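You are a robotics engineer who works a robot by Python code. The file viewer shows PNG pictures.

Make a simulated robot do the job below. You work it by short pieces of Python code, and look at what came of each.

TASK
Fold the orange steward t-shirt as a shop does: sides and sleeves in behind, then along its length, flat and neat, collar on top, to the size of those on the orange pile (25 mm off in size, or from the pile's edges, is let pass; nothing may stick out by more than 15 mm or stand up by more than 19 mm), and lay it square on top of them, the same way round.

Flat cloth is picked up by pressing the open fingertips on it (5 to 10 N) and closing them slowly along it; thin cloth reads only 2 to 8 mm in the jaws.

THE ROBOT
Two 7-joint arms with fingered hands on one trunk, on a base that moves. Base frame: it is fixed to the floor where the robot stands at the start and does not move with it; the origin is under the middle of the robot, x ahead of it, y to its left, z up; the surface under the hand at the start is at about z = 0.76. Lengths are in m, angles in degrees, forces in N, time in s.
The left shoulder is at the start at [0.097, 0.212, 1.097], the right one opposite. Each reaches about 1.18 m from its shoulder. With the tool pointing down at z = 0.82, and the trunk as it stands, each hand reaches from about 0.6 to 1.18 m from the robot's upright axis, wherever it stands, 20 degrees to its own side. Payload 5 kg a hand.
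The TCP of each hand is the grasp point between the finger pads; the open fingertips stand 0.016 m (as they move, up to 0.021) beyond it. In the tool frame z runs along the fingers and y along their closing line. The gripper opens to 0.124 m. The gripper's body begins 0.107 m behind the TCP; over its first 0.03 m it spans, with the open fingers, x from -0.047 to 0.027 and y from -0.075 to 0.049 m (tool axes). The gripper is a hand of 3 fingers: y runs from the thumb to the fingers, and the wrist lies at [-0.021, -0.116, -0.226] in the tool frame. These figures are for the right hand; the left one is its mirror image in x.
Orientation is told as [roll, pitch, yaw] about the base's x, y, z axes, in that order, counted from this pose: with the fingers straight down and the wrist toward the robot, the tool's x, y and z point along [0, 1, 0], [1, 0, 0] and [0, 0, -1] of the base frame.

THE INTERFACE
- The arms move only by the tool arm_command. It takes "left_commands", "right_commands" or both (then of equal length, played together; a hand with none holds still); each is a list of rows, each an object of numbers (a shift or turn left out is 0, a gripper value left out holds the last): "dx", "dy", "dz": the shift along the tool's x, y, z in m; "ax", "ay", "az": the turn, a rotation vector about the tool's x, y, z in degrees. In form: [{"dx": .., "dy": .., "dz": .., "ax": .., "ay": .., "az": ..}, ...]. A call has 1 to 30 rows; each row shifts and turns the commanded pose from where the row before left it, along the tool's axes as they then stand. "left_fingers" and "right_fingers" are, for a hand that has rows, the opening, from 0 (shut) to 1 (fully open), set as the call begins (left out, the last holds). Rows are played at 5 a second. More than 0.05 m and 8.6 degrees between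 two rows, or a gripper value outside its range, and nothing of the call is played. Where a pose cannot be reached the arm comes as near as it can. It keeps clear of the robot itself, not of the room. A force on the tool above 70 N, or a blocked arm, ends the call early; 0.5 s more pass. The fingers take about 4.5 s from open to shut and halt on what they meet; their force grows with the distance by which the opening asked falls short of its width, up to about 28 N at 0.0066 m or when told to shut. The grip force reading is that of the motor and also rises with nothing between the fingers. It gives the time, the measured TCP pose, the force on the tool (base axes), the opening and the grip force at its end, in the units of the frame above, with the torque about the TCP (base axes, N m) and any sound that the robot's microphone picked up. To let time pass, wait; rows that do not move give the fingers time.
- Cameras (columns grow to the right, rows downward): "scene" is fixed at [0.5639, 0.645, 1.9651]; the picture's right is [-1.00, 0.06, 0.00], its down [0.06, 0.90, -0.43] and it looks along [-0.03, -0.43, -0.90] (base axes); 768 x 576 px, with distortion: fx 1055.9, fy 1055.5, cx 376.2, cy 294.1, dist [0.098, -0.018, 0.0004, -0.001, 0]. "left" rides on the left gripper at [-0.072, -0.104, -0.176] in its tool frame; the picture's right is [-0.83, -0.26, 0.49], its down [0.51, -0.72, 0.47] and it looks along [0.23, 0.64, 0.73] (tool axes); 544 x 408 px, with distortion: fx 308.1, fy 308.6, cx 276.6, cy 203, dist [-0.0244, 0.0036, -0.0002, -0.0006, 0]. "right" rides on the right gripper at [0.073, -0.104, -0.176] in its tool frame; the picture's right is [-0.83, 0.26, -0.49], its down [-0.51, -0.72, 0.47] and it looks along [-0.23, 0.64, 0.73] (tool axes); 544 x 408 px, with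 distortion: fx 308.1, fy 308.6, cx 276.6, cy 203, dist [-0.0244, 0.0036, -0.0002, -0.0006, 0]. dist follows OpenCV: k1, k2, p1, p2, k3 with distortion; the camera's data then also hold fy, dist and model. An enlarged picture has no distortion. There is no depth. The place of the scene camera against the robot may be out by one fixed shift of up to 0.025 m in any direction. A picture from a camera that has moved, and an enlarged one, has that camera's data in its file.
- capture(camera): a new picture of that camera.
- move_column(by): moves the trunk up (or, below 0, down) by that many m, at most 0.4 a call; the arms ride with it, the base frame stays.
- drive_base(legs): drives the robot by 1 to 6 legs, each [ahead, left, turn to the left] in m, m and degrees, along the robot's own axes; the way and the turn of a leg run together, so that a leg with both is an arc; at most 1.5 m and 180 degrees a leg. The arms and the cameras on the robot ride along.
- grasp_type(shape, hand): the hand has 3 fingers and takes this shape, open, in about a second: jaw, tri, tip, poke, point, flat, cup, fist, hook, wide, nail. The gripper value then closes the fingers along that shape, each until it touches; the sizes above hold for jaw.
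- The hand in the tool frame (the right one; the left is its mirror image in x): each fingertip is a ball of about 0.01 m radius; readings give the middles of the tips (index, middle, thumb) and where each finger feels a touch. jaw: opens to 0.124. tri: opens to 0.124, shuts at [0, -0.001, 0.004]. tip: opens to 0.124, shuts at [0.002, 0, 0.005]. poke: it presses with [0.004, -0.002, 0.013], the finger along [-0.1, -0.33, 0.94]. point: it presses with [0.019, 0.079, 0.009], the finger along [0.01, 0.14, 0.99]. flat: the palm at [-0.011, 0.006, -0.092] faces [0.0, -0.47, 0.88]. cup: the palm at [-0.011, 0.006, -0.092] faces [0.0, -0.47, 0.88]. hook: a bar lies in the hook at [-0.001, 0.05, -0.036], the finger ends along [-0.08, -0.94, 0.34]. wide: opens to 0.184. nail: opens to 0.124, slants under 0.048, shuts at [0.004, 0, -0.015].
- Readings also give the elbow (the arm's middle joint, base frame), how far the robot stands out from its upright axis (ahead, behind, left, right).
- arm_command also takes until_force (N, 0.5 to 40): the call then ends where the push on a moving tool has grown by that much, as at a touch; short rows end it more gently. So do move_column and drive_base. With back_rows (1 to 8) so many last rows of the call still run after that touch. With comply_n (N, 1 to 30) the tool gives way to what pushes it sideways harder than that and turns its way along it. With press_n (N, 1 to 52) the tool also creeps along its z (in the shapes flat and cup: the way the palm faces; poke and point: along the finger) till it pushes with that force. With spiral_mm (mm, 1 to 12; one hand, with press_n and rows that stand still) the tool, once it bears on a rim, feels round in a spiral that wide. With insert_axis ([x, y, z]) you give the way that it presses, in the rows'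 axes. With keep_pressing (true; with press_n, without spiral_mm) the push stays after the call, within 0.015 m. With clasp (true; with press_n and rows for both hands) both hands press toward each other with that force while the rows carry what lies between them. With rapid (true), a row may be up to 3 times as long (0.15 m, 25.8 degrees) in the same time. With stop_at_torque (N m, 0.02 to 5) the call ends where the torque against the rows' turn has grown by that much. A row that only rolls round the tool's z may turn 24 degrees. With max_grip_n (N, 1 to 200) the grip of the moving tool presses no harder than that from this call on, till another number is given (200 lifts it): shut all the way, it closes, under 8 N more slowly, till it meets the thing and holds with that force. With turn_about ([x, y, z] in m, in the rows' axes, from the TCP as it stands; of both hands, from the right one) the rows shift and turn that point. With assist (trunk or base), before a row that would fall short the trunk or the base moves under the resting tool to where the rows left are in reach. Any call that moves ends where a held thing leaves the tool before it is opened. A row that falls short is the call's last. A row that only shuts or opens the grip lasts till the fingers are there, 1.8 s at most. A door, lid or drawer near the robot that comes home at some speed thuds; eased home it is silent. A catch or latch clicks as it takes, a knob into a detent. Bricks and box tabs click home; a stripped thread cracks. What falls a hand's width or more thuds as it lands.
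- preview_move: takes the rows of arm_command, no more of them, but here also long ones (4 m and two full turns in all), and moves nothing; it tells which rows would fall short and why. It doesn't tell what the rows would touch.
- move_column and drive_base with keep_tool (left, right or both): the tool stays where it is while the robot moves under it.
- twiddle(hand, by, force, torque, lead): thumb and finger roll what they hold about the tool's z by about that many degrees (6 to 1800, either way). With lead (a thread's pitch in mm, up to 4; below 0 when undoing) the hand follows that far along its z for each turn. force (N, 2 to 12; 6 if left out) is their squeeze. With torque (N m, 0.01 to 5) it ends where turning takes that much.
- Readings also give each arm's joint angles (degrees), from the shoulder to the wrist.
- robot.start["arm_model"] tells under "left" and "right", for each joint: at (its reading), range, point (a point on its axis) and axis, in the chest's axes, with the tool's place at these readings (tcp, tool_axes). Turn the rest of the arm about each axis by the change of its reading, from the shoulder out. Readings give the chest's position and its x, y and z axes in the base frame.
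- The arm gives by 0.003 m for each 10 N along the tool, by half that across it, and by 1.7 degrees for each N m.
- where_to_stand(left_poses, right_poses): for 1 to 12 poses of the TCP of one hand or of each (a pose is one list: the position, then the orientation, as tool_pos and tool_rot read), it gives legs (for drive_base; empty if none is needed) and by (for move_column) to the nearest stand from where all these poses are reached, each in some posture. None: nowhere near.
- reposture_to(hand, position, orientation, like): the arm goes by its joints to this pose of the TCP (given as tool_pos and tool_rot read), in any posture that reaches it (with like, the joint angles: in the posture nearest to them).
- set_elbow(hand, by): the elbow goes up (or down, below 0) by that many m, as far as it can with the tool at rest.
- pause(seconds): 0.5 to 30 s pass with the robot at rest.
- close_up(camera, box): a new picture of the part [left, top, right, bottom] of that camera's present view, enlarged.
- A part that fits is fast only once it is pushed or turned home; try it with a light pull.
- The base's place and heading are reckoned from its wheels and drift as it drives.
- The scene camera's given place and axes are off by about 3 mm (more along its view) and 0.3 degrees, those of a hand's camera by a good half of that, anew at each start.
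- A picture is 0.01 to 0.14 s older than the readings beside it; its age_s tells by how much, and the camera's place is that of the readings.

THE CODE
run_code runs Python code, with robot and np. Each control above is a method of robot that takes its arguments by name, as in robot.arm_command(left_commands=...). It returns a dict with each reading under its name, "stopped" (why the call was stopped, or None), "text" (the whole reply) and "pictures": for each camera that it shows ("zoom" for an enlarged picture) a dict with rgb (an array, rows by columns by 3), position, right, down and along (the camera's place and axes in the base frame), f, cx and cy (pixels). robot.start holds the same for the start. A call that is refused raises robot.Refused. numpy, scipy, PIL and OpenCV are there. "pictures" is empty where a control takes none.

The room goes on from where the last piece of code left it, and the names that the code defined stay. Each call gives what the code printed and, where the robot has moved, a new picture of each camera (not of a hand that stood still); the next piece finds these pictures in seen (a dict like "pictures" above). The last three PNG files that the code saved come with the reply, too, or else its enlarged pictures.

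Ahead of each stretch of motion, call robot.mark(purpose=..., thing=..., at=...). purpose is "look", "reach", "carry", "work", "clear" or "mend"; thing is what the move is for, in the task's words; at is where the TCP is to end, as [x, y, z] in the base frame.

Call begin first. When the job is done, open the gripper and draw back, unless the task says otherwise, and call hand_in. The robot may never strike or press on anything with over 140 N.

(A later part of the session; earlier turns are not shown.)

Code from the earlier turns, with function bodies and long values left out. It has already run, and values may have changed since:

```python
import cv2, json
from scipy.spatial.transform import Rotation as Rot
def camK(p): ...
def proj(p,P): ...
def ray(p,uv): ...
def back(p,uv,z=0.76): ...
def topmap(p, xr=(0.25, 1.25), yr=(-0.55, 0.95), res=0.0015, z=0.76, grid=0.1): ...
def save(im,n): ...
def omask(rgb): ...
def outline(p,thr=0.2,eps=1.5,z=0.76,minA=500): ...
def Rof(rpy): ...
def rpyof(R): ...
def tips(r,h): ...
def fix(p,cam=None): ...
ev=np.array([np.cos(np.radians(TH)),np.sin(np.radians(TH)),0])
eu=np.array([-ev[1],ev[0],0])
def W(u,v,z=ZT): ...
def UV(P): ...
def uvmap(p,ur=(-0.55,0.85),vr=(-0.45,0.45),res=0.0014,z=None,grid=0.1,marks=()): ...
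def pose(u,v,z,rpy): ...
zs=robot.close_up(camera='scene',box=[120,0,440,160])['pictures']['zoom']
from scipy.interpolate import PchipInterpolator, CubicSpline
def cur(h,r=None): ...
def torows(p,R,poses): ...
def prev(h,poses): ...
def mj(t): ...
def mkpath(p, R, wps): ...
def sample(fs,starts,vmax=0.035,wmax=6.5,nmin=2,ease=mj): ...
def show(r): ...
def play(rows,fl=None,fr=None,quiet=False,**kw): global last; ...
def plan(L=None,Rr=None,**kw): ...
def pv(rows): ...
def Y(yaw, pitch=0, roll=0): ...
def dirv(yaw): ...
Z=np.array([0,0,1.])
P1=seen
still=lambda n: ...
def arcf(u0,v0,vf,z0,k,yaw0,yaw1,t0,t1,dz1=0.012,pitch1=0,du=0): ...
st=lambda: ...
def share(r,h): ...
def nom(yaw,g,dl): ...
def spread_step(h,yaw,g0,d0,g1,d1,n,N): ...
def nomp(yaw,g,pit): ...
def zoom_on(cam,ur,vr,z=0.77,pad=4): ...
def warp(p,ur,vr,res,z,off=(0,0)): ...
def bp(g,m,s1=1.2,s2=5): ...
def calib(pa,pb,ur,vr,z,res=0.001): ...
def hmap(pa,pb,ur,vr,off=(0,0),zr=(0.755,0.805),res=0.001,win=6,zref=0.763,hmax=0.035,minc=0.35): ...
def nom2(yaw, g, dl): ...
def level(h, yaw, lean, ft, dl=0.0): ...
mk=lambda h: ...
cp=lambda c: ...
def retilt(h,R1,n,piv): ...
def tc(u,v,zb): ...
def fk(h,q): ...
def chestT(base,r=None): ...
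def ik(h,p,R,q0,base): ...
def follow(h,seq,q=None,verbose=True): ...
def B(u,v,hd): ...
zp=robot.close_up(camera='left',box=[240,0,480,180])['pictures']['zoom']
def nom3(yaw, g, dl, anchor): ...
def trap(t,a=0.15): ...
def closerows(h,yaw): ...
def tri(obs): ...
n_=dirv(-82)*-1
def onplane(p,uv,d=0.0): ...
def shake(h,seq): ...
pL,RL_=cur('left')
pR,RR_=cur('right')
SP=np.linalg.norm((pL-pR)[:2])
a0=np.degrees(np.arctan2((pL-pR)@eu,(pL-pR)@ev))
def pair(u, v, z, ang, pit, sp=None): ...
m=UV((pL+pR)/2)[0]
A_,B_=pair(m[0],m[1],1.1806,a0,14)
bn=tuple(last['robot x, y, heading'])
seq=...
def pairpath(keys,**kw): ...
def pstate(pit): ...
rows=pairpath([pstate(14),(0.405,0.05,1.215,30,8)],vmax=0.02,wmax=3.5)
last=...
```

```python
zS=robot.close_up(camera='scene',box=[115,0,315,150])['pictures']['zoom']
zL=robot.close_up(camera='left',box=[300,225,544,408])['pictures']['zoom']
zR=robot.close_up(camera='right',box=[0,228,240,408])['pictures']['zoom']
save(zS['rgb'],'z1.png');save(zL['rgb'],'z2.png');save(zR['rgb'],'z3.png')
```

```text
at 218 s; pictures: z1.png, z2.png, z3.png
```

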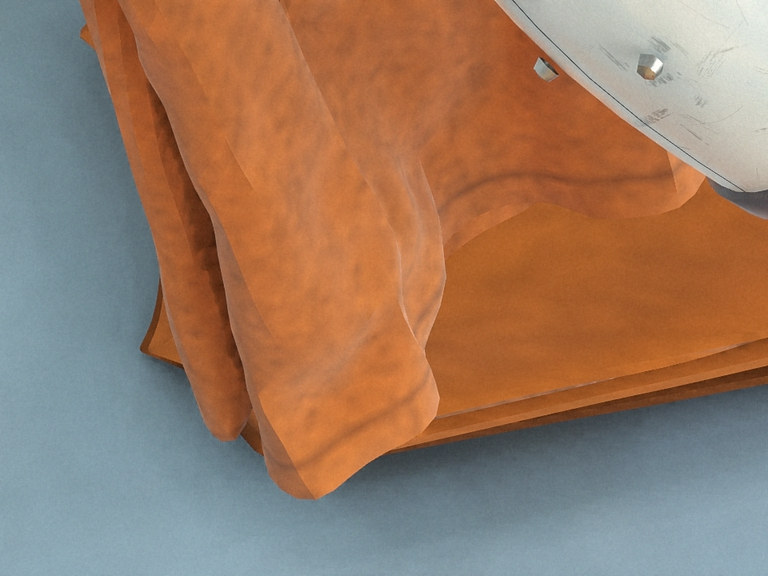

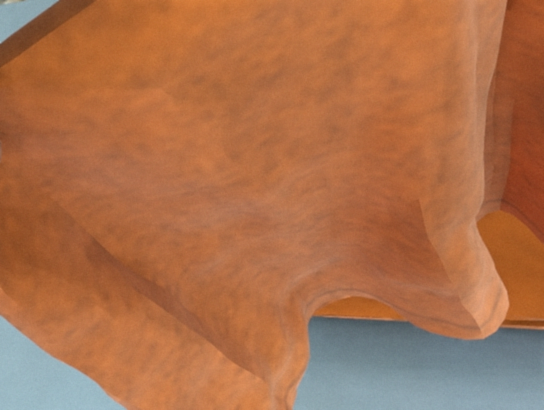

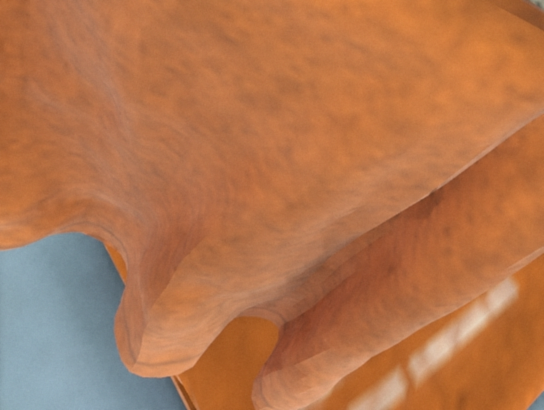

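```python
hS=[(318,498),(380,455),(435,420),(438,385),(425,350),(440,300),(445,255),(490,225),(535,205),(600,218),(670,210),(705,178)]
hL=[(292,408),(308,365),(308,320),(325,303),(355,296),(385,305),(420,328),(460,339),(490,335),(508,305),(497,265),(478,222),(500,211),(540,228)]
hR=[(0,248),(60,233),(100,238),(125,280),(115,330),(135,373),(175,375),(205,350),(230,320),(255,316),(278,325),(272,360),(253,395),(275,408)]
from scipy.spatial import cKDTree
def dens(a,n=15): a=np.array(a,float); return np.concatenate([np.linspace(a[i],a[i+1],n) for i in range(len(a)-1)])
for z in np.arange(0.82,0.93,0.01):
    A_=UV(back(fix(zS),dens(hS),z)); B_=UV(back(zL,dens(hL[1:9]),z)); C_=UV(back(zR,dens(hR[:8]),z))
    print('%.2f'%z,cKDTree(A_).query(B_)[0].mean().round(4),cKDTree(A_).query(C_)[0].mean().round(4),cKDTree(UV(back(zL,dens(hL),z))).query(C_)[0].mean().round(4))
im=np.full((700,700,3),255,np.uint8); z=0.885
def px(a): return np.c_[(0.0-a[:,0])/0.0005,(0.14-a[:,1])/0.0005].astype(np.int32)
for p,hh,col in((fix(zS),hS,(255,0,0)),(zL,hL,(0,160,0)),(zR,hR,(0,0,255))):
    w=UV(back(p,hh,z)); cv2.polylines(im,[px(w)],False,col,2); print(np.round(w,3).tolist())
for h in('left','right'): cv2.circle(im,tuple(px(UV(cur(h)[0]))[0]),5,(0,0,0),-1)
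w=UV(back(fix(zS),[(228,440)],z)); cv2.circle(im,tuple(px(w)[0]),5,(255,0,255),-1); print(w)
save(im,'z1.png')
```

```text
0.82 0.0312 0.0324 0.0057
0.83 0.0292 0.0303 0.005
0.84 0.0266 0.0279 0.0043
0.85 0.0237 0.0246 0.0037
0.86 0.0207 0.0212 0.0031
0.87 0.0174 0.0175 0.0026
0.88 0.014 0.0137 0.0021
0.89 0.0103 0.0099 0.0019
0.90 0.0065 0.0064 0.0021
0.91 0.0038 0.0036 0.0026
0.92 0.0037 0.0047 0.0033
0.93 0.0083 0.0096 0.0039
[[-0.055, 0.038], [-0.067, 0.016], [-0.076, -0.003], [-0.089, -0.006], [-0.104, -0.004], [-0.122, -0.012], [-0.139, -0.017], [-0.148, -0.033], [-0.153, -0.049], [-0.143, -0.069], [-0.141, -0.092], [-0.151, -0.105]]
[[-0.076, 0.006], [-0.098, -0.004], [-0.122, -0.007], [-0.132, -0.017], [-0.137, -0.034], [-0.133, -0.048], [-0.123, -0.063], [-0.12, -0.08], [-0.123, -0.094], [-0.138, -0.105], [-0.158, -0.105], [-0.181, -0.101], [-0.187, -0.113], [-0.179, -0.128]]
[[-0.092, -0.001], [-0.116, -0.007], [-0.13, -0.019], [-0.132, -0.047], [-0.12, -0.069], [-0.12, -0.094], [-0.134, -0.106], [-0.15, -0.103], [-0.167, -0.096], [-0.178, -0.102], [-0.186, -0.114], [-0.176, -0.128], [-0.161, -0.138], [-0.167, -0.151]]
[[-0.0835  0.0624]]
at 218 s; pictures: z1.png
```

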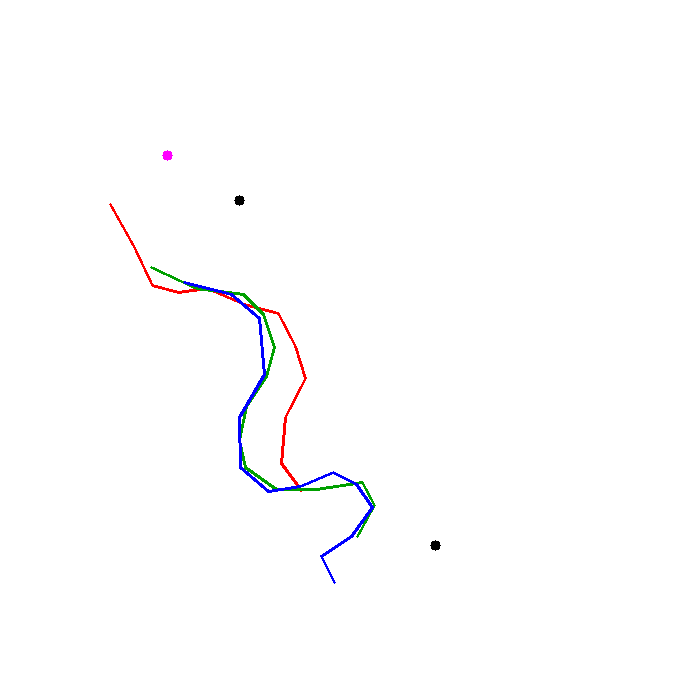

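```python
rows=pairpath([pstate(8),(-0.25,0.07,1.20,65,9),(-0.289,0.135,1.165,91,10)],vmax=0.022,wmax=4)
if pv(rows):
    r=play(rows)
    kw=dict(ur=(-0.5,-0.08),vr=(-0.32,0.16),res=0.0012,z=0.797,grid=0.05)
    save(np.concatenate([uvmap(cp('scene'),**kw),uvmap(cp('left'),**kw),uvmap(cp('right'),**kw)],1),'z1.png')
```

```text
24 rows: every row is in reach
left uv [-0.1894  0.1337] z 1.1652 rot [0.9, -10.1, 5.6] F [1.4, -0.7, -0.4] w 0.0 g 28.3 q [75.4, 21.1, -33.1, 89.5, 19.4, -90.6, 34.1]
right uv [-0.3863  0.137 ] z 1.1645 rot [-0.9, -9.8, 14.7] F [-0.2, 1.3, -0.7] w 0.0 g 27.7 q [125.8, 25.4, -116.4, 78.2, 74.1, -40.6, 51.5]
t 223.4 stopped None
at 224 s; pictures: scene, right, left, z1.png
```

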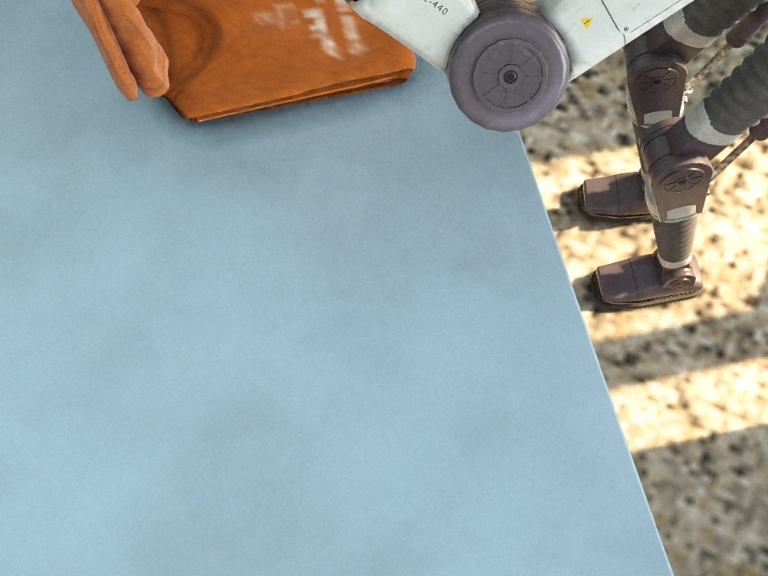

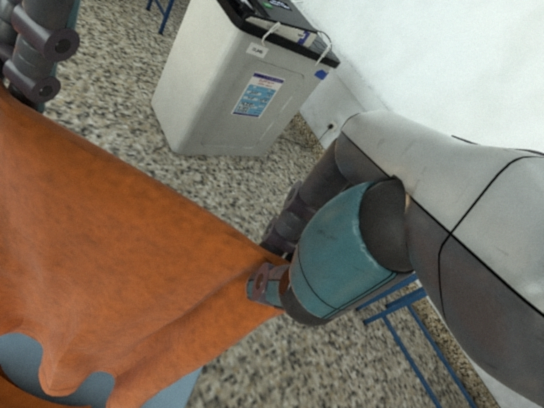

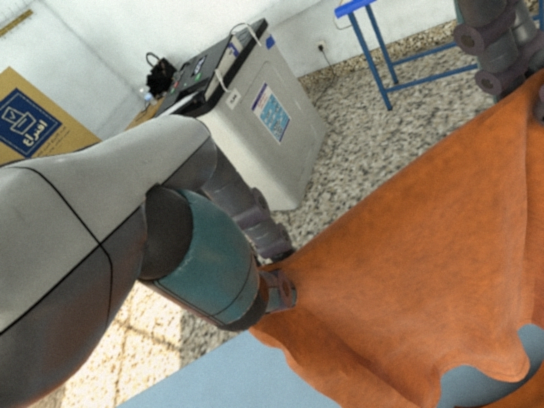

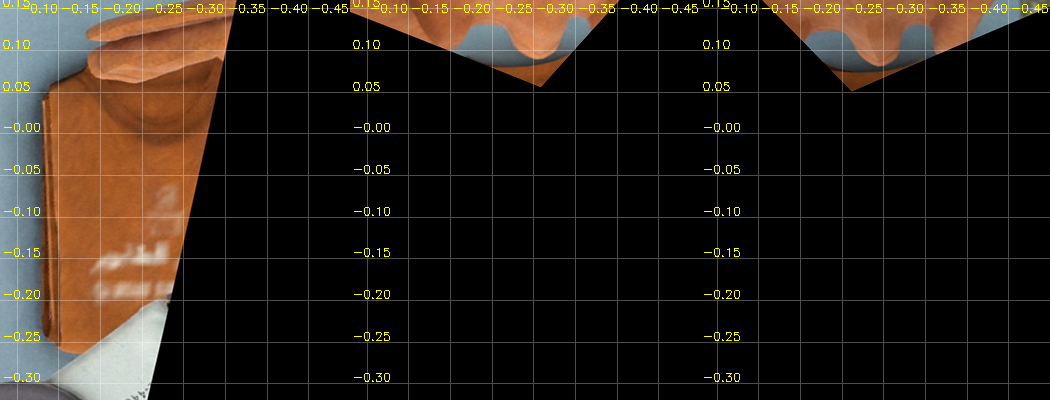

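```python
zR=robot.close_up(camera='right',box=[0,280,240,408])['pictures']['zoom']
zL=robot.close_up(camera='left',box=[384,288,544,408])['pictures']['zoom']
kw=dict(ur=(-0.42,-0.14),vr=(0.03,0.17),res=0.0004,z=0.797,grid=0.02)
save(np.concatenate([uvmap(zs,**kw),uvmap(zL,**kw),uvmap(zR,**kw)],0),'z1.png')
print('table end now',UV(back(cp('right'),[(203,367),(185,405)],0.7615)),'far edge',UV(back(cp('left'),[(119,406),(250,328)],0.7635)))
print('before',UV(back(P1['right'],[(2,138),(320,134)],0.7615)))
q=proj(zp,np.array([W(-0.404,0.09,0.797),W(-0.403,-0.28,0.797)])); print('table end before',UV(back(zp,q,0.7635)))
```

```text
table end now [[-0.4749  0.213 ]
 [-0.4729  0.1506]] far edge [[0.5131 0.3796]
 [0.0867 0.3812]]
before [[ 0.174   0.3773]
 [-0.1649  0.3746]]
table end before [[-0.4679  0.0989]
 [-0.4668 -0.3065]]
at 224 s; pictures: z1.png
```

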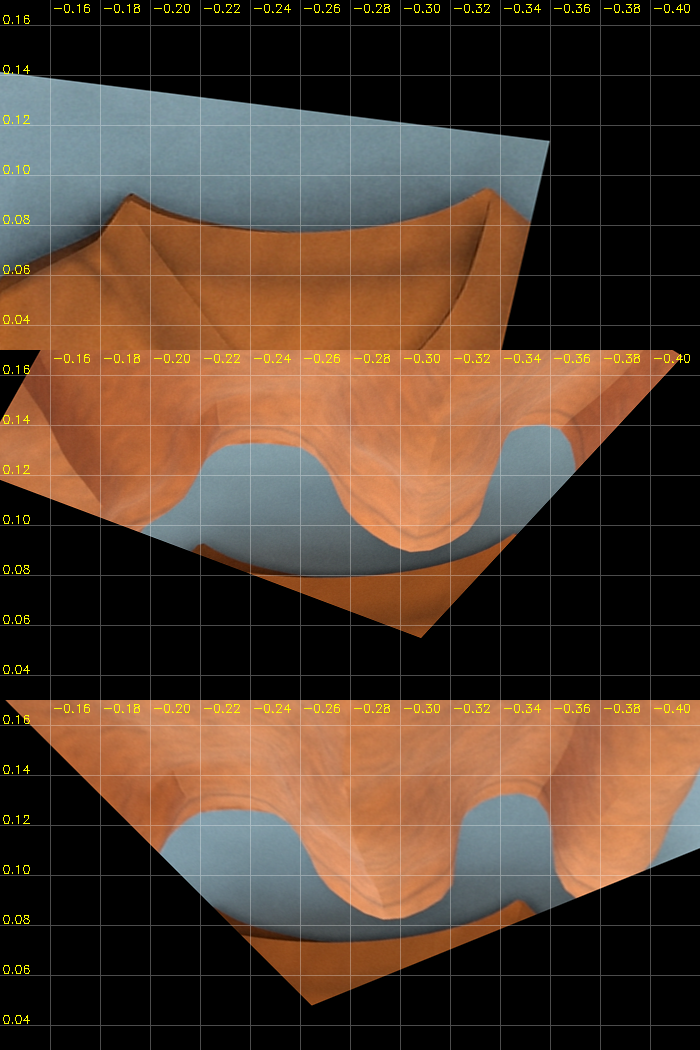

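```python
rows=pairpath([pstate(10),(-0.302,0.135,1.125,91,12),(-0.302,0.085,1.085,91,16),(-0.299,-0.05,0.975,91,24)],vmax=0.018,wmax=4)
if pv(rows):
    robot.mark(purpose='carry',thing='folded orange t-shirt onto the orange pile',at=[float(a) for a in W(-0.395,-0.235,0.83)])
    r=play(rows)
    save(robot.close_up(camera='scene',box=[90,0,330,180])['pictures']['zoom']['rgb'],'z1.png')
```

```text
26 rows: every row is in reach
left uv [-0.2009 -0.0516] z 0.9752 rot [1.8, -23.5, 5.5] F [0.8, -1.1, -0.7] w 0.0 g 28.1 q [45.8, 29.9, -41.8, 119.5, -6.3, -82.3, 52.8]
right uv [-0.3983 -0.0483] z 0.9741 rot [-2.1, -23.9, 15.3] F [-0.1, 1.3, -0.6] w 0.0 g 28.5 q [106.0, 44.5, -114.1, 113.7, 8.8, -51.9, 94.6]
t 230.1 stopped None
at 230 s; pictures: scene, right, left, z1.png
```

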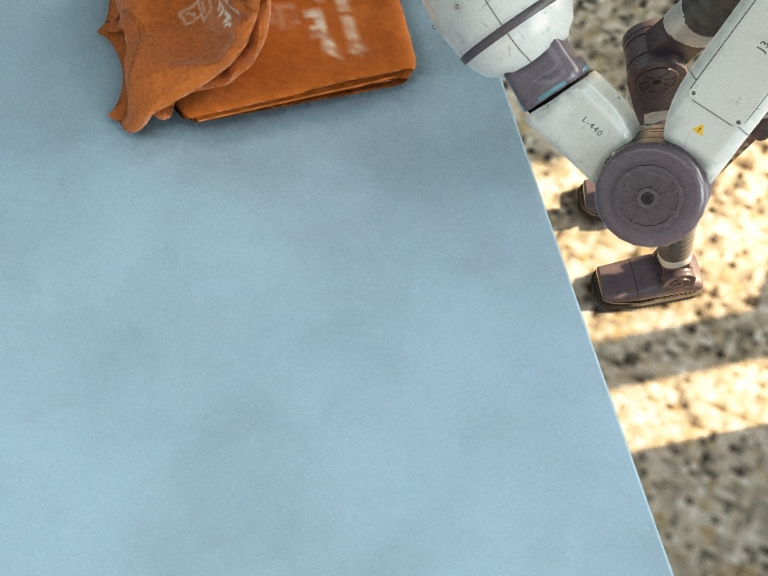

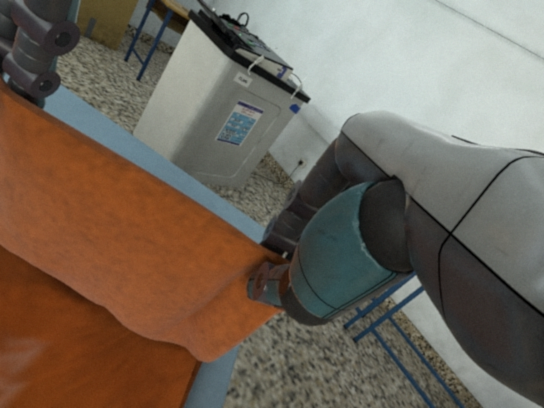

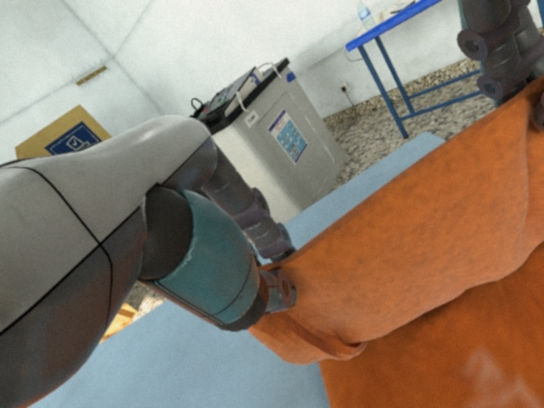

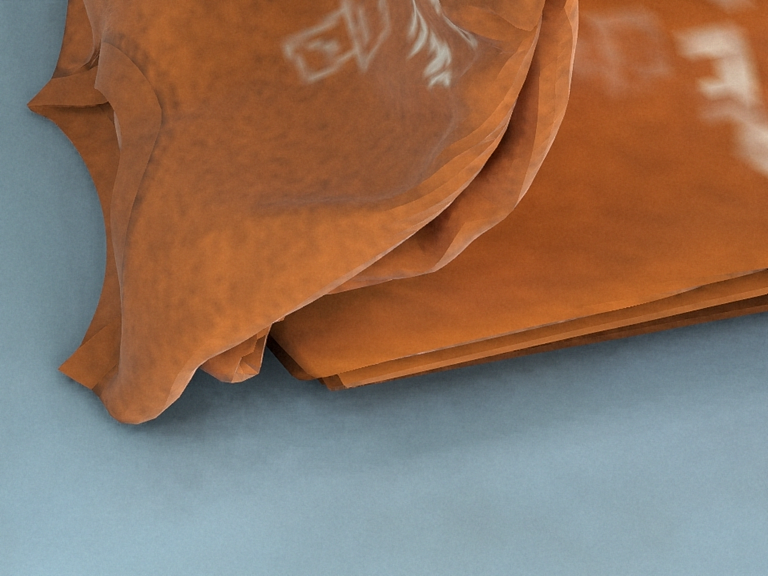

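```python
rows=pairpath([pstate(24),(-0.297,-0.15,0.895,91,30),(-0.296,-0.222,0.842,91,34)],vmax=0.016,wmax=4)
if pv(rows):
    r=play(rows)
    zS=robot.close_up(camera='scene',box=[110,0,440,180])['pictures']['zoom']
    save(zS['rgb'],'z1.png')
    kw=dict(ur=(-0.46,-0.08),vr=(-0.32,0.16),res=0.0008,z=0.815,grid=0.05)
    save(np.concatenate([uvmap(zS,**kw),uvmap(zs,**dict(kw,z=0.797))],1),'z2.png')
```

```text
21 rows: every row is in reach
left uv [-0.1974 -0.2236] z 0.8411 rot [3.4, -34.3, 5.0] F [1.3, -0.6, 0.4] w 0.0 g 27.9 q [22.3, 33.5, -53.3, 125.9, -43.3, -74.5, 70.7]
right uv [-0.3944 -0.2199] z 0.8418 rot [-3.1, -33.7, 15.8] F [0.2, 1.4, -0.3] w 0.0 g 27.7 q [83.7, 50.9, -118.8, 124.4, -31.6, -68.0, 109.0]
t 238.4 stopped None
at 239 s; pictures: scene, right, left, z1.png, z2.png
```

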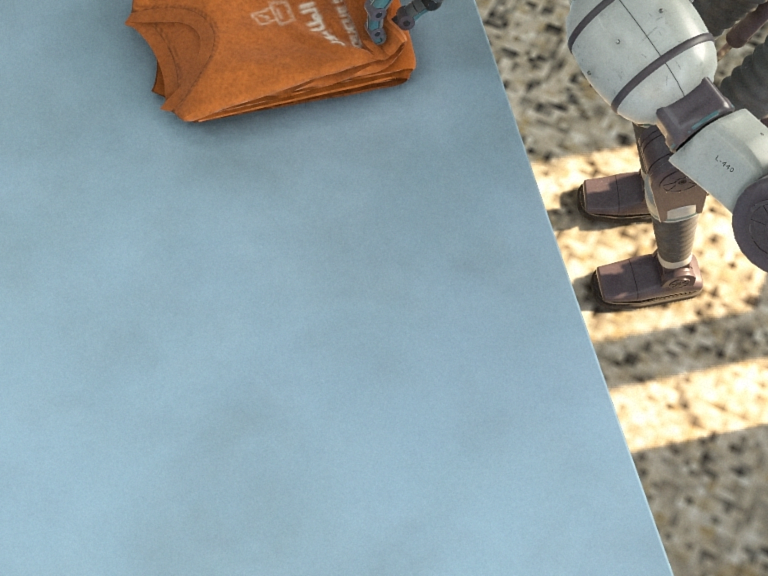

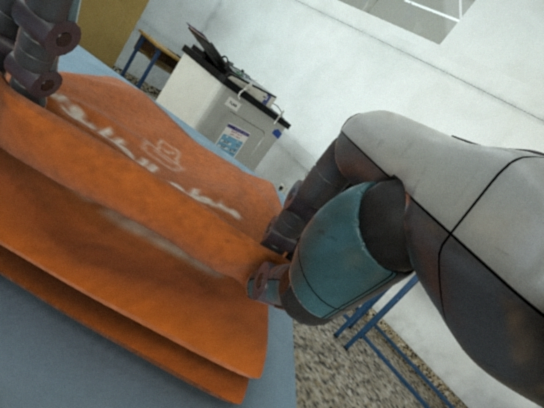

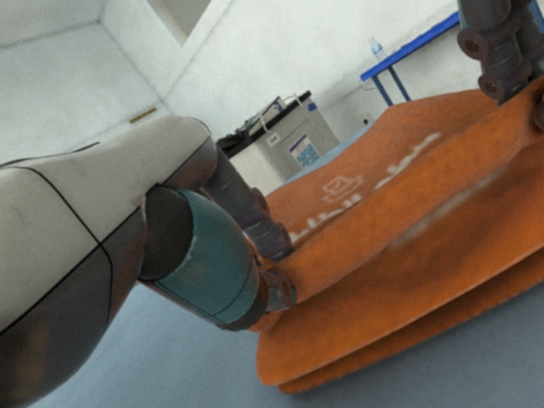

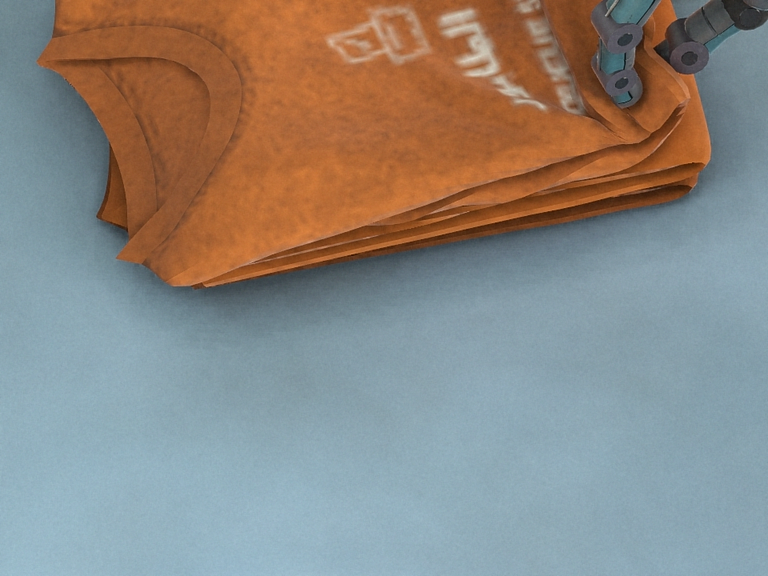

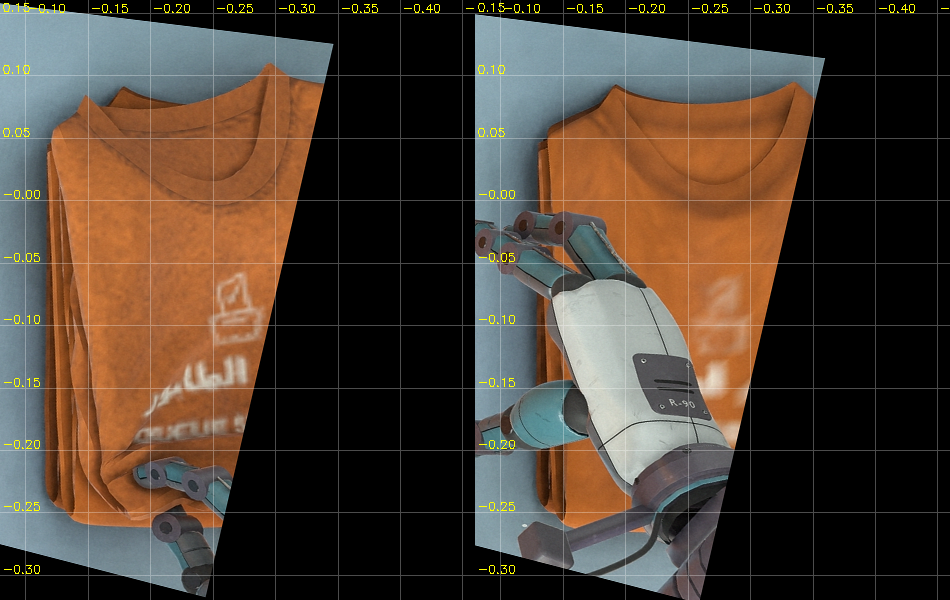

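```python
zR=robot.close_up(camera='right',box=[40,60,360,408])['pictures']['zoom']
zL=robot.close_up(camera='left',box=[240,60,544,408])['pictures']['zoom']
save(zR['rgb'],'z1.png')
kw=dict(ur=(-0.48,-0.08),vr=(-0.32,0.16),res=0.001,z=0.822,grid=0.05)
save(np.concatenate([uvmap(zL,**kw),uvmap(zR,**kw)],1),'z2.png')
ur,vr=(-0.43,-0.12),(-0.22,0.1)
pl=zoom_on('left',ur,vr,z=0.82); pr=zoom_on('right',ur,vr,z=0.82)
im,H,c=hmap(zS,pl,ur,vr,(-0.008,0.003),zr=(0.79,0.87),zref=0.797,hmax=0.055); save(im,'z3.png')
```

```text
at 243 s; pictures: z1.png, z2.png, z3.png
```

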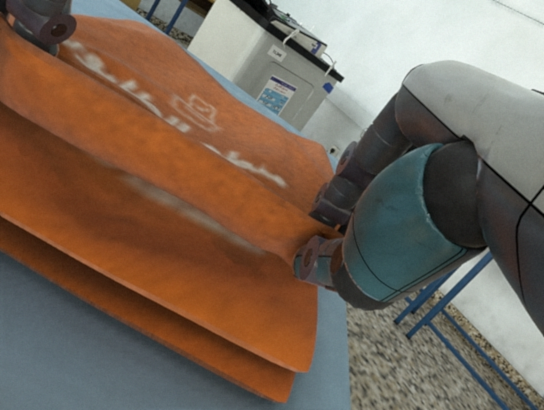

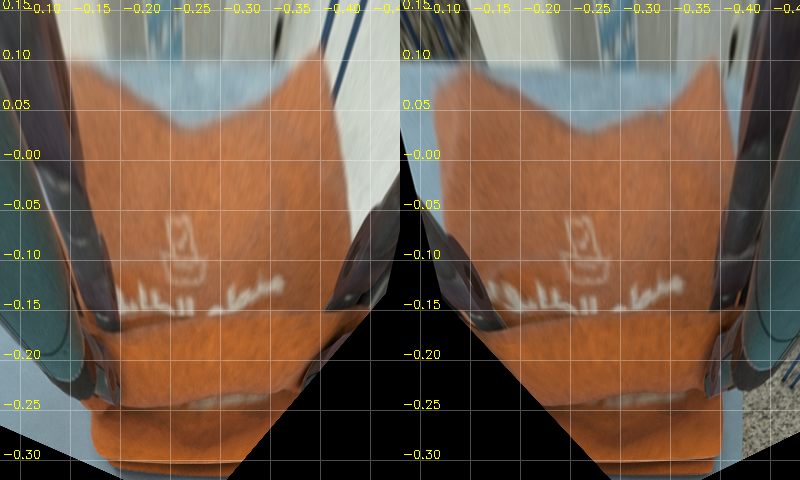

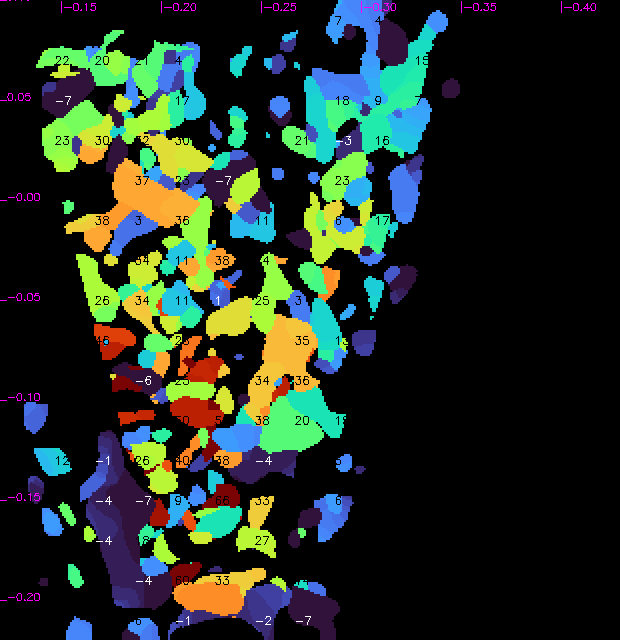

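```python
s0=pstate(34)
rows=pairpath([s0,(s0[0]+0.006,s0[1]-0.009,0.834,88.3,35)],vmax=0.004,wmax=2)
r=play(rows)
zS=robot.close_up(camera='scene',box=[110,0,440,180])['pictures']['zoom']
zR=robot.close_up(camera='right',box=[40,60,360,408])['pictures']['zoom']
kw=dict(ur=(-0.46,-0.08),vr=(-0.32,0.16),res=0.0008,z=0.815,grid=0.05)
save(np.concatenate([uvmap(zS,**kw),uvmap(zR,**dict(kw,z=0.82))],1),'z2.png'); save(zS['rgb'],'z1.png')
```

```text
left uv [-0.1902 -0.228 ] z 0.8345 rot [3.2, -34.6, 2.0] F [1.8, -2.0, 0.5] w 0.0 g 28.1 q [21.4, 36.3, -53.4, 126.2, -43.0, -70.7, 72.1]
right uv [-0.3888 -0.2338] z 0.8345 rot [-3.0, -34.9, 13.4] F [0.5, 1.5, -0.4] w 0.0 g 28.7 q [80.7, 49.8, -118.1, 124.8, -33.6, -72.8, 109.2]
t 247.7 stopped None
at 248 s; pictures: scene, right, left, z2.png, z1.png
```

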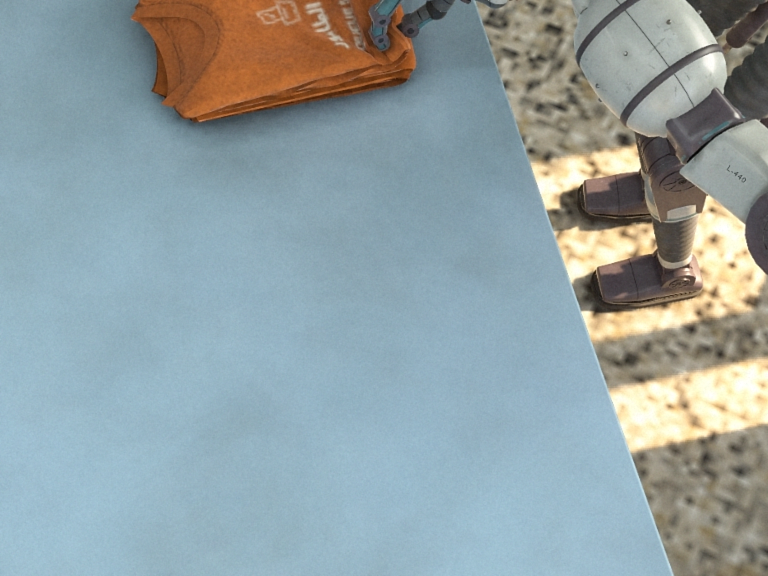

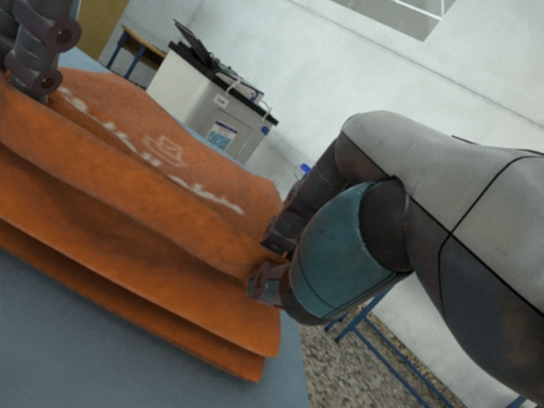

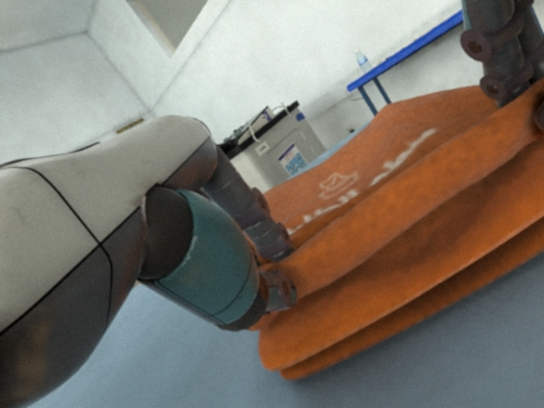

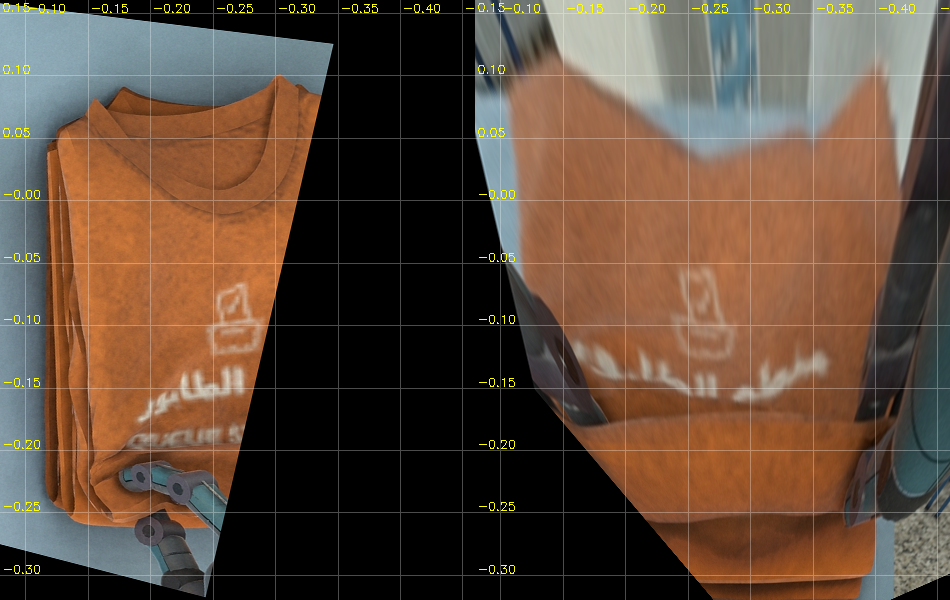

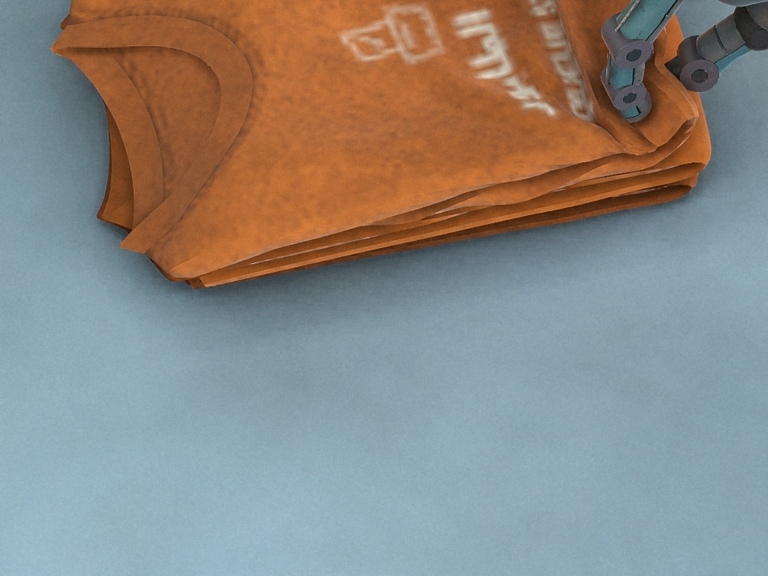

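```python
pL,RL_=cur('left'); pR,RR_=cur('right')
d=-ev*0.018+Z*0.009
robot.mark(purpose='clear',thing='let go of the orange t-shirt on the pile',at=[float(a) for a in pR+d])
rows=plan([(pL+d,RL_)],[(pR+d,RR_)],nmin=10,ease=lambda t:t)
r=play(rows,fl=0.42,fr=0.42)
zS=robot.close_up(camera='scene',box=[240,0,440,150])['pictures']['zoom']; save(zS['rgb'],'z1.png')
```

```text
left uv [-0.1918 -0.2464] z 0.8435 rot [3.2, -34.6, 2.1] F [0.4, 0.9, -0.4] w 0.0534 g 0.0 q [20.5, 36.4, -54.2, 128.6, -44.1, -72.5, 71.5]
right uv [-0.3897 -0.2521] z 0.8428 rot [-3.0, -34.9, 13.4] F [0.2, 0.0, -0.4] w 0.0532 g 0.1 q [80.5, 51.0, -118.9, 127.5, -34.5, -74.4, 108.5]
t 251.0 stopped None
at 251 s; pictures: scene, right, left, z1.png
```

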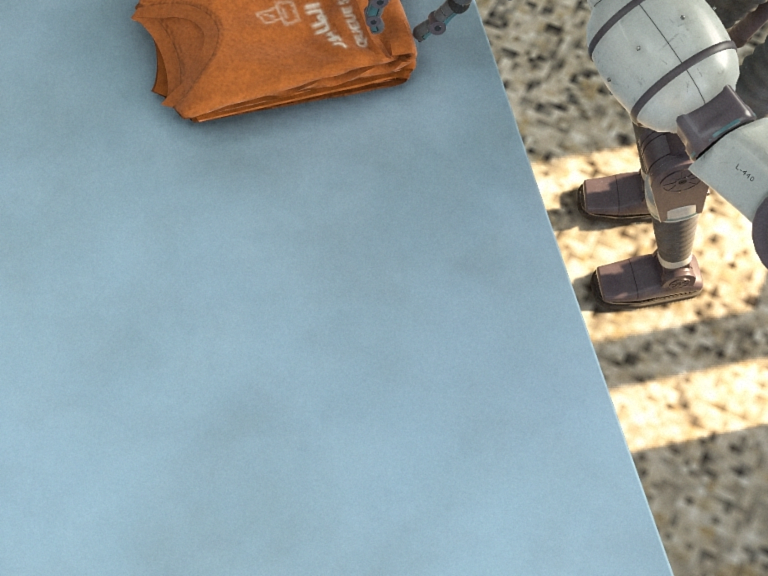

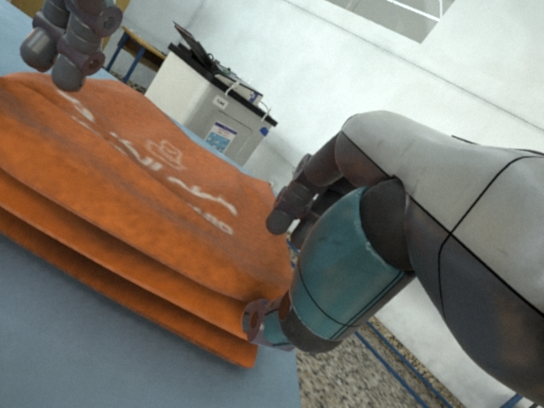

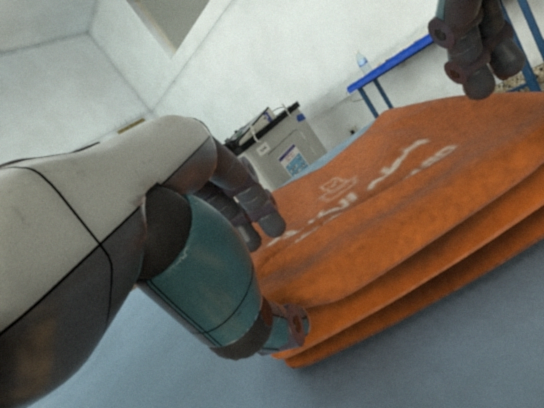

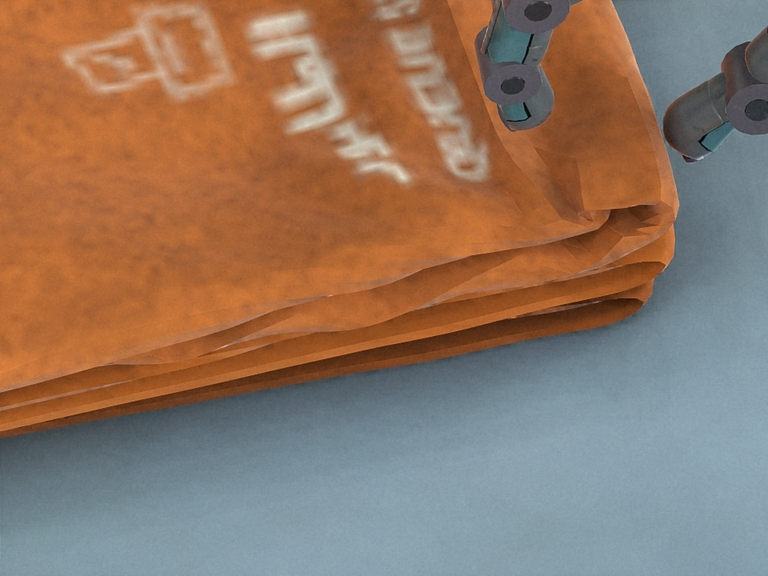

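```python
pL,RL_=cur('left'); pR,RR_=cur('right')
d=-ev*0.02+Z*0.05
tL=W(-0.14,-0.24,0.99); tR=W(-0.43,-0.24,0.99)
rows=plan([(pL+d,Y(-5,30)),(tL,Y(-8,0))],[(pR+d,Y(4,30)),(tR,Y(8,0))],vmax=0.03)
if pv(rows):
    robot.mark(purpose='clear',thing='orange pile',at=[float(a) for a in tR])
    r=play(rows)
def survey(tag='z',z=0.82):
    global pl,pr,psn,HH,CC,offLR
    ur,vr=(-0.45,-0.10),(-0.30,0.13)
    pl=zoom_on('left',ur,vr,z=0.81); pr=zoom_on('right',ur,vr,z=0.81); psn=robot.close_up(camera='scene',box=[120,0,430,150])['pictures']['zoom']
    kw=dict(ur=ur,vr=vr,res=0.001,z=z,grid=0.05)
    save(np.concatenate([uvmap(psn,**kw),uvmap(pl,**kw),uvmap(pr,**kw)],1),tag+'1.png')
survey()
print(calib(pl,pr,(-0.33,-0.22),(-0.16,-0.04),0.822),calib(psn,pl,(-0.26,-0.19),(-0.16,-0.04),0.822),calib(psn,pr,(-0.26,-0.19),(-0.16,-0.04),0.822))
```

```text
10 rows: every row is in reach
left uv [-0.139  -0.2406] z 0.9902 rot [-0.3, -0.1, 1.0] F [0.8, 0.3, -0.7] w 0.0532 g 0.1 q [38.3, 35.5, -31.4, 140.0, 19.8, -105.7, 49.3]
right uv [-0.4301 -0.241 ] z 0.9913 rot [0.3, -0.3, 16.9] F [0.1, -0.1, 0.2] w 0.053 g 0.1 q [115.7, 57.8, -117.1, 132.4, 42.1, -56.4, 74.8]
t 253.6 stopped None
((np.float64(-0.0028312970250844957), np.float64(-0.00511233776807785)), np.float32(0.8053651)) ((np.float64(0.001294725298881531), np.float64(0.0013717222511768342)), np.float32(0.47102574)) ((np.float64(-0.000446942001581192), np.float64(-0.003175683155655861)), np.float32(0.43395352))
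at 254 s; pictures: scene, right, left, z1.png
```

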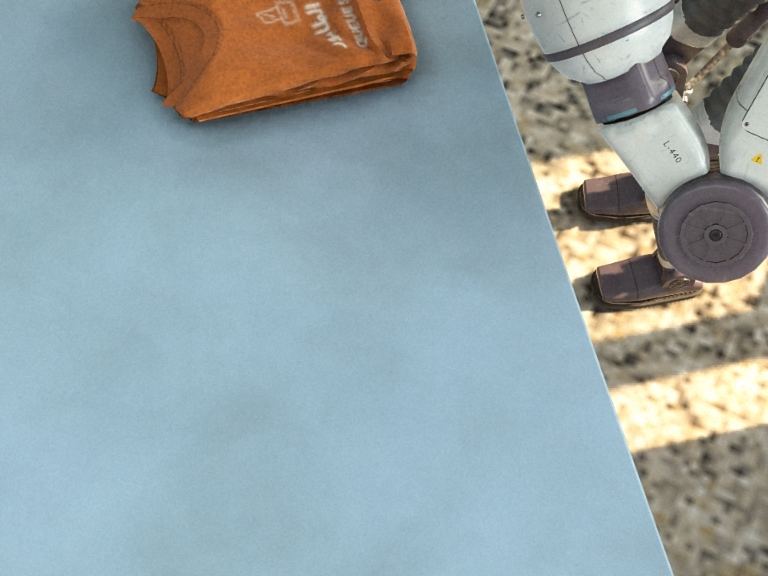

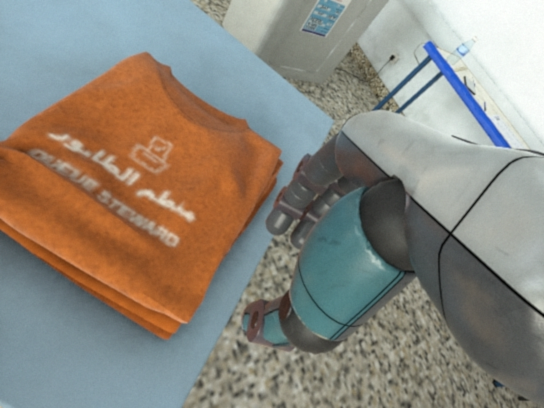

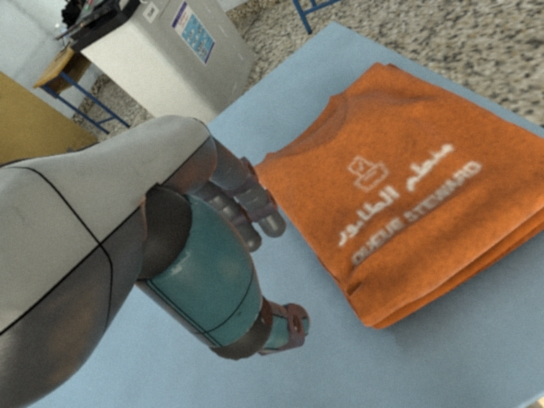

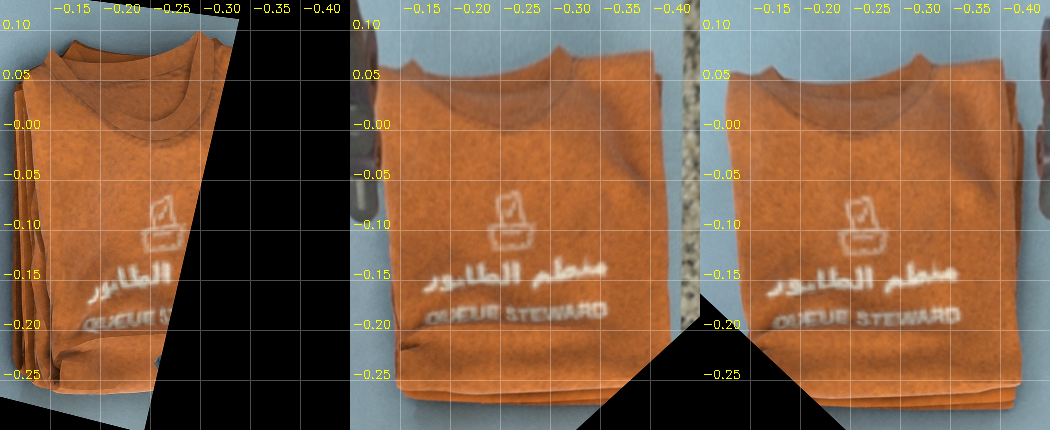

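```python
ur,vr=(-0.44,-0.11),(-0.28,0.11)
im,HH,CC=hmap(pl,pr,ur,vr,(-0.0025,-0.005),zr=(0.785,0.87),zref=0.797,hmax=0.055,win=6); save(im,'z1.png')
ok=CC>0.5; print(np.percentile(HH[ok],[5,25,50,75,95,99]))
im2,H2,C2=hmap(psn,pl,ur,vr,(0.001,0.001),zr=(0.785,0.87),zref=0.797,hmax=0.055,win=6); save(im2,'z2.png')
save(pr['rgb'],'z3.png')
```

```text
[-0.0047  0.023   0.03    0.035   0.04    0.057 ]
at 254 s; pictures: z1.png, z2.png, z3.png
```

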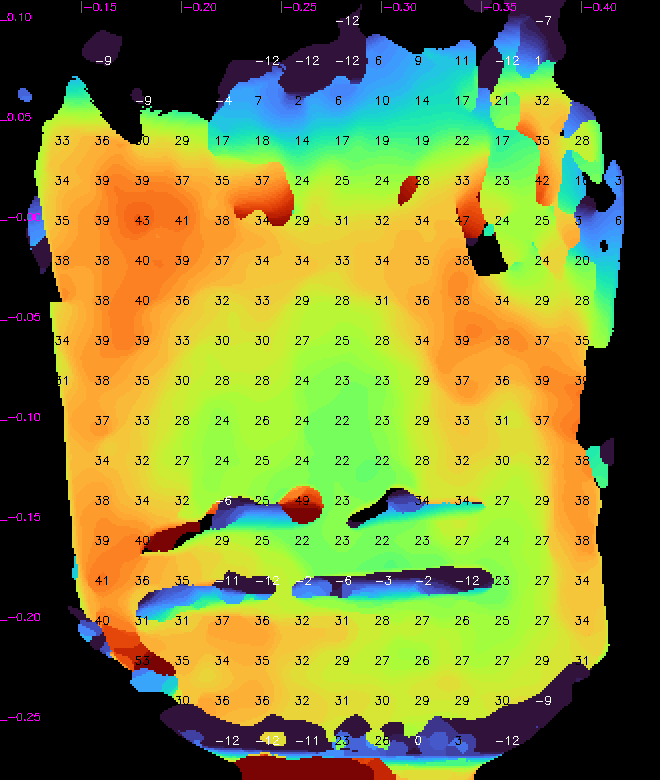

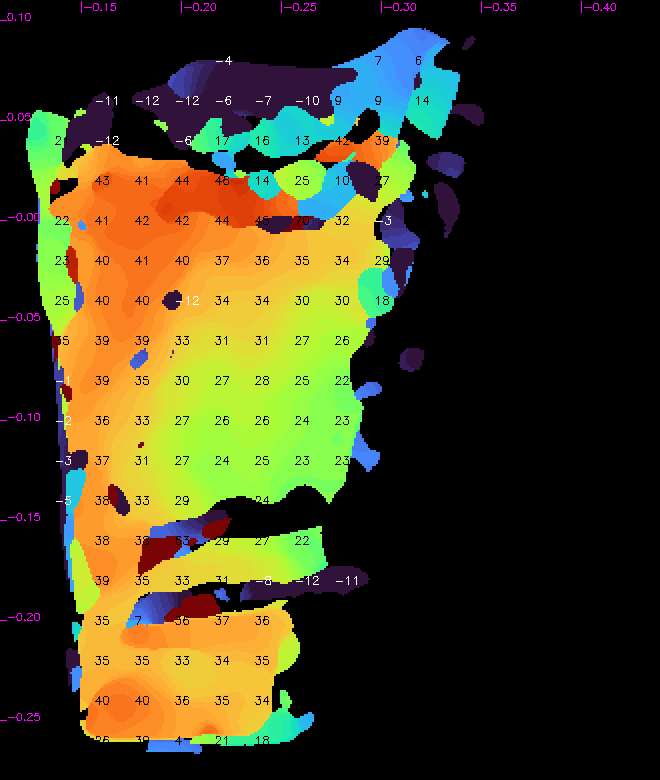

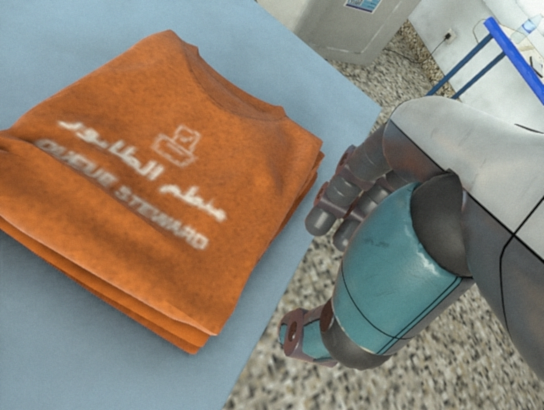

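```python
robot.mark(purpose='work',thing='pat the folded orange t-shirt flat',at=[float(a) for a in W(-0.385,-0.08,0.80)])
robot.grasp_type(shape='flat',hand='left'); last=robot.grasp_type(shape='flat',hand='right')
print(last['text'])
nrm=np.array([0,-0.47,0.883]); al=np.array([0,0.883,0.47]); palm=np.array([-0.011,0.006,-0.092])
for t in last['right_fingertips']: d=np.array(t)-palm; print('x %.3f along %.3f below palm %.3f'%(d[0],d@al,d@nrm))
save(cp('left')['rgb'],'z1.png'); save(cp('right')['rgb'],'z2.png')
```

```text
time_s: 255.4
left_tool_pos: [0.4875, -0.2207, 0.9899]
left_tool_rot: [-0.3, -0.1, 1.0]
left_contact_force: [0.9, 0.5, -0.7]
left_ft_torque: [-0.08, 0.1, -0.05]
left_gripper_width: 0.119
left_grip_force: 0.1
left_shape: flat
left_fingertips: [[-0.0157, 0.1196, -0.0311], [0.015, 0.1312, -0.0237], [-0.0515, 0.0687, -0.058]]
left_joint angles: [38.3, 35.5, -31.4, 140.0, 19.7, -105.7, 49.3]
left_elbow: [0.185, 0.117, 0.968]
right_tool_pos: [0.5342, -0.5078, 0.991]
right_tool_rot: [0.3, -0.3, 16.8]
right_contact_force: [0.3, -0.1, 0.3]
right_ft_torque: [0.01, 0.04, 0.02]
right_gripper_width: 0.119
right_grip_force: 0.1
right_shape: flat
right_fingertips: [[0.016, 0.1136, -0.0255], [-0.0144, 0.1278, -0.0202], [0.0583, 0.0644, -0.0556]]
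right_joint angles: [115.7, 57.8, -117.1, 132.4, 42.0, -56.4, 74.8]
right_elbow: [0.2841, -0.9579, 1.356]
trunk travel left (down, up): [-0.515, 0.049]
robot x, y, heading: [-0.0316, -0.3538, -0.5]
stands out: [0.71, 0.26, 0.56, 0.69]
chest position: [-0.0114, -0.3558, 1.3359]
chest axes: [[0.9557, -0.0085, -0.2944], [0.0089, 1.0, 0.0], [0.2944, -0.0026, 0.9557]]
x 0.027 along 0.126 below palm 0.008
x -0.003 along 0.141 below palm 0.006
x 0.069 along 0.069 below palm 0.005
at 255 s; pictures: scene, right, left, z1.png, z2.png
```

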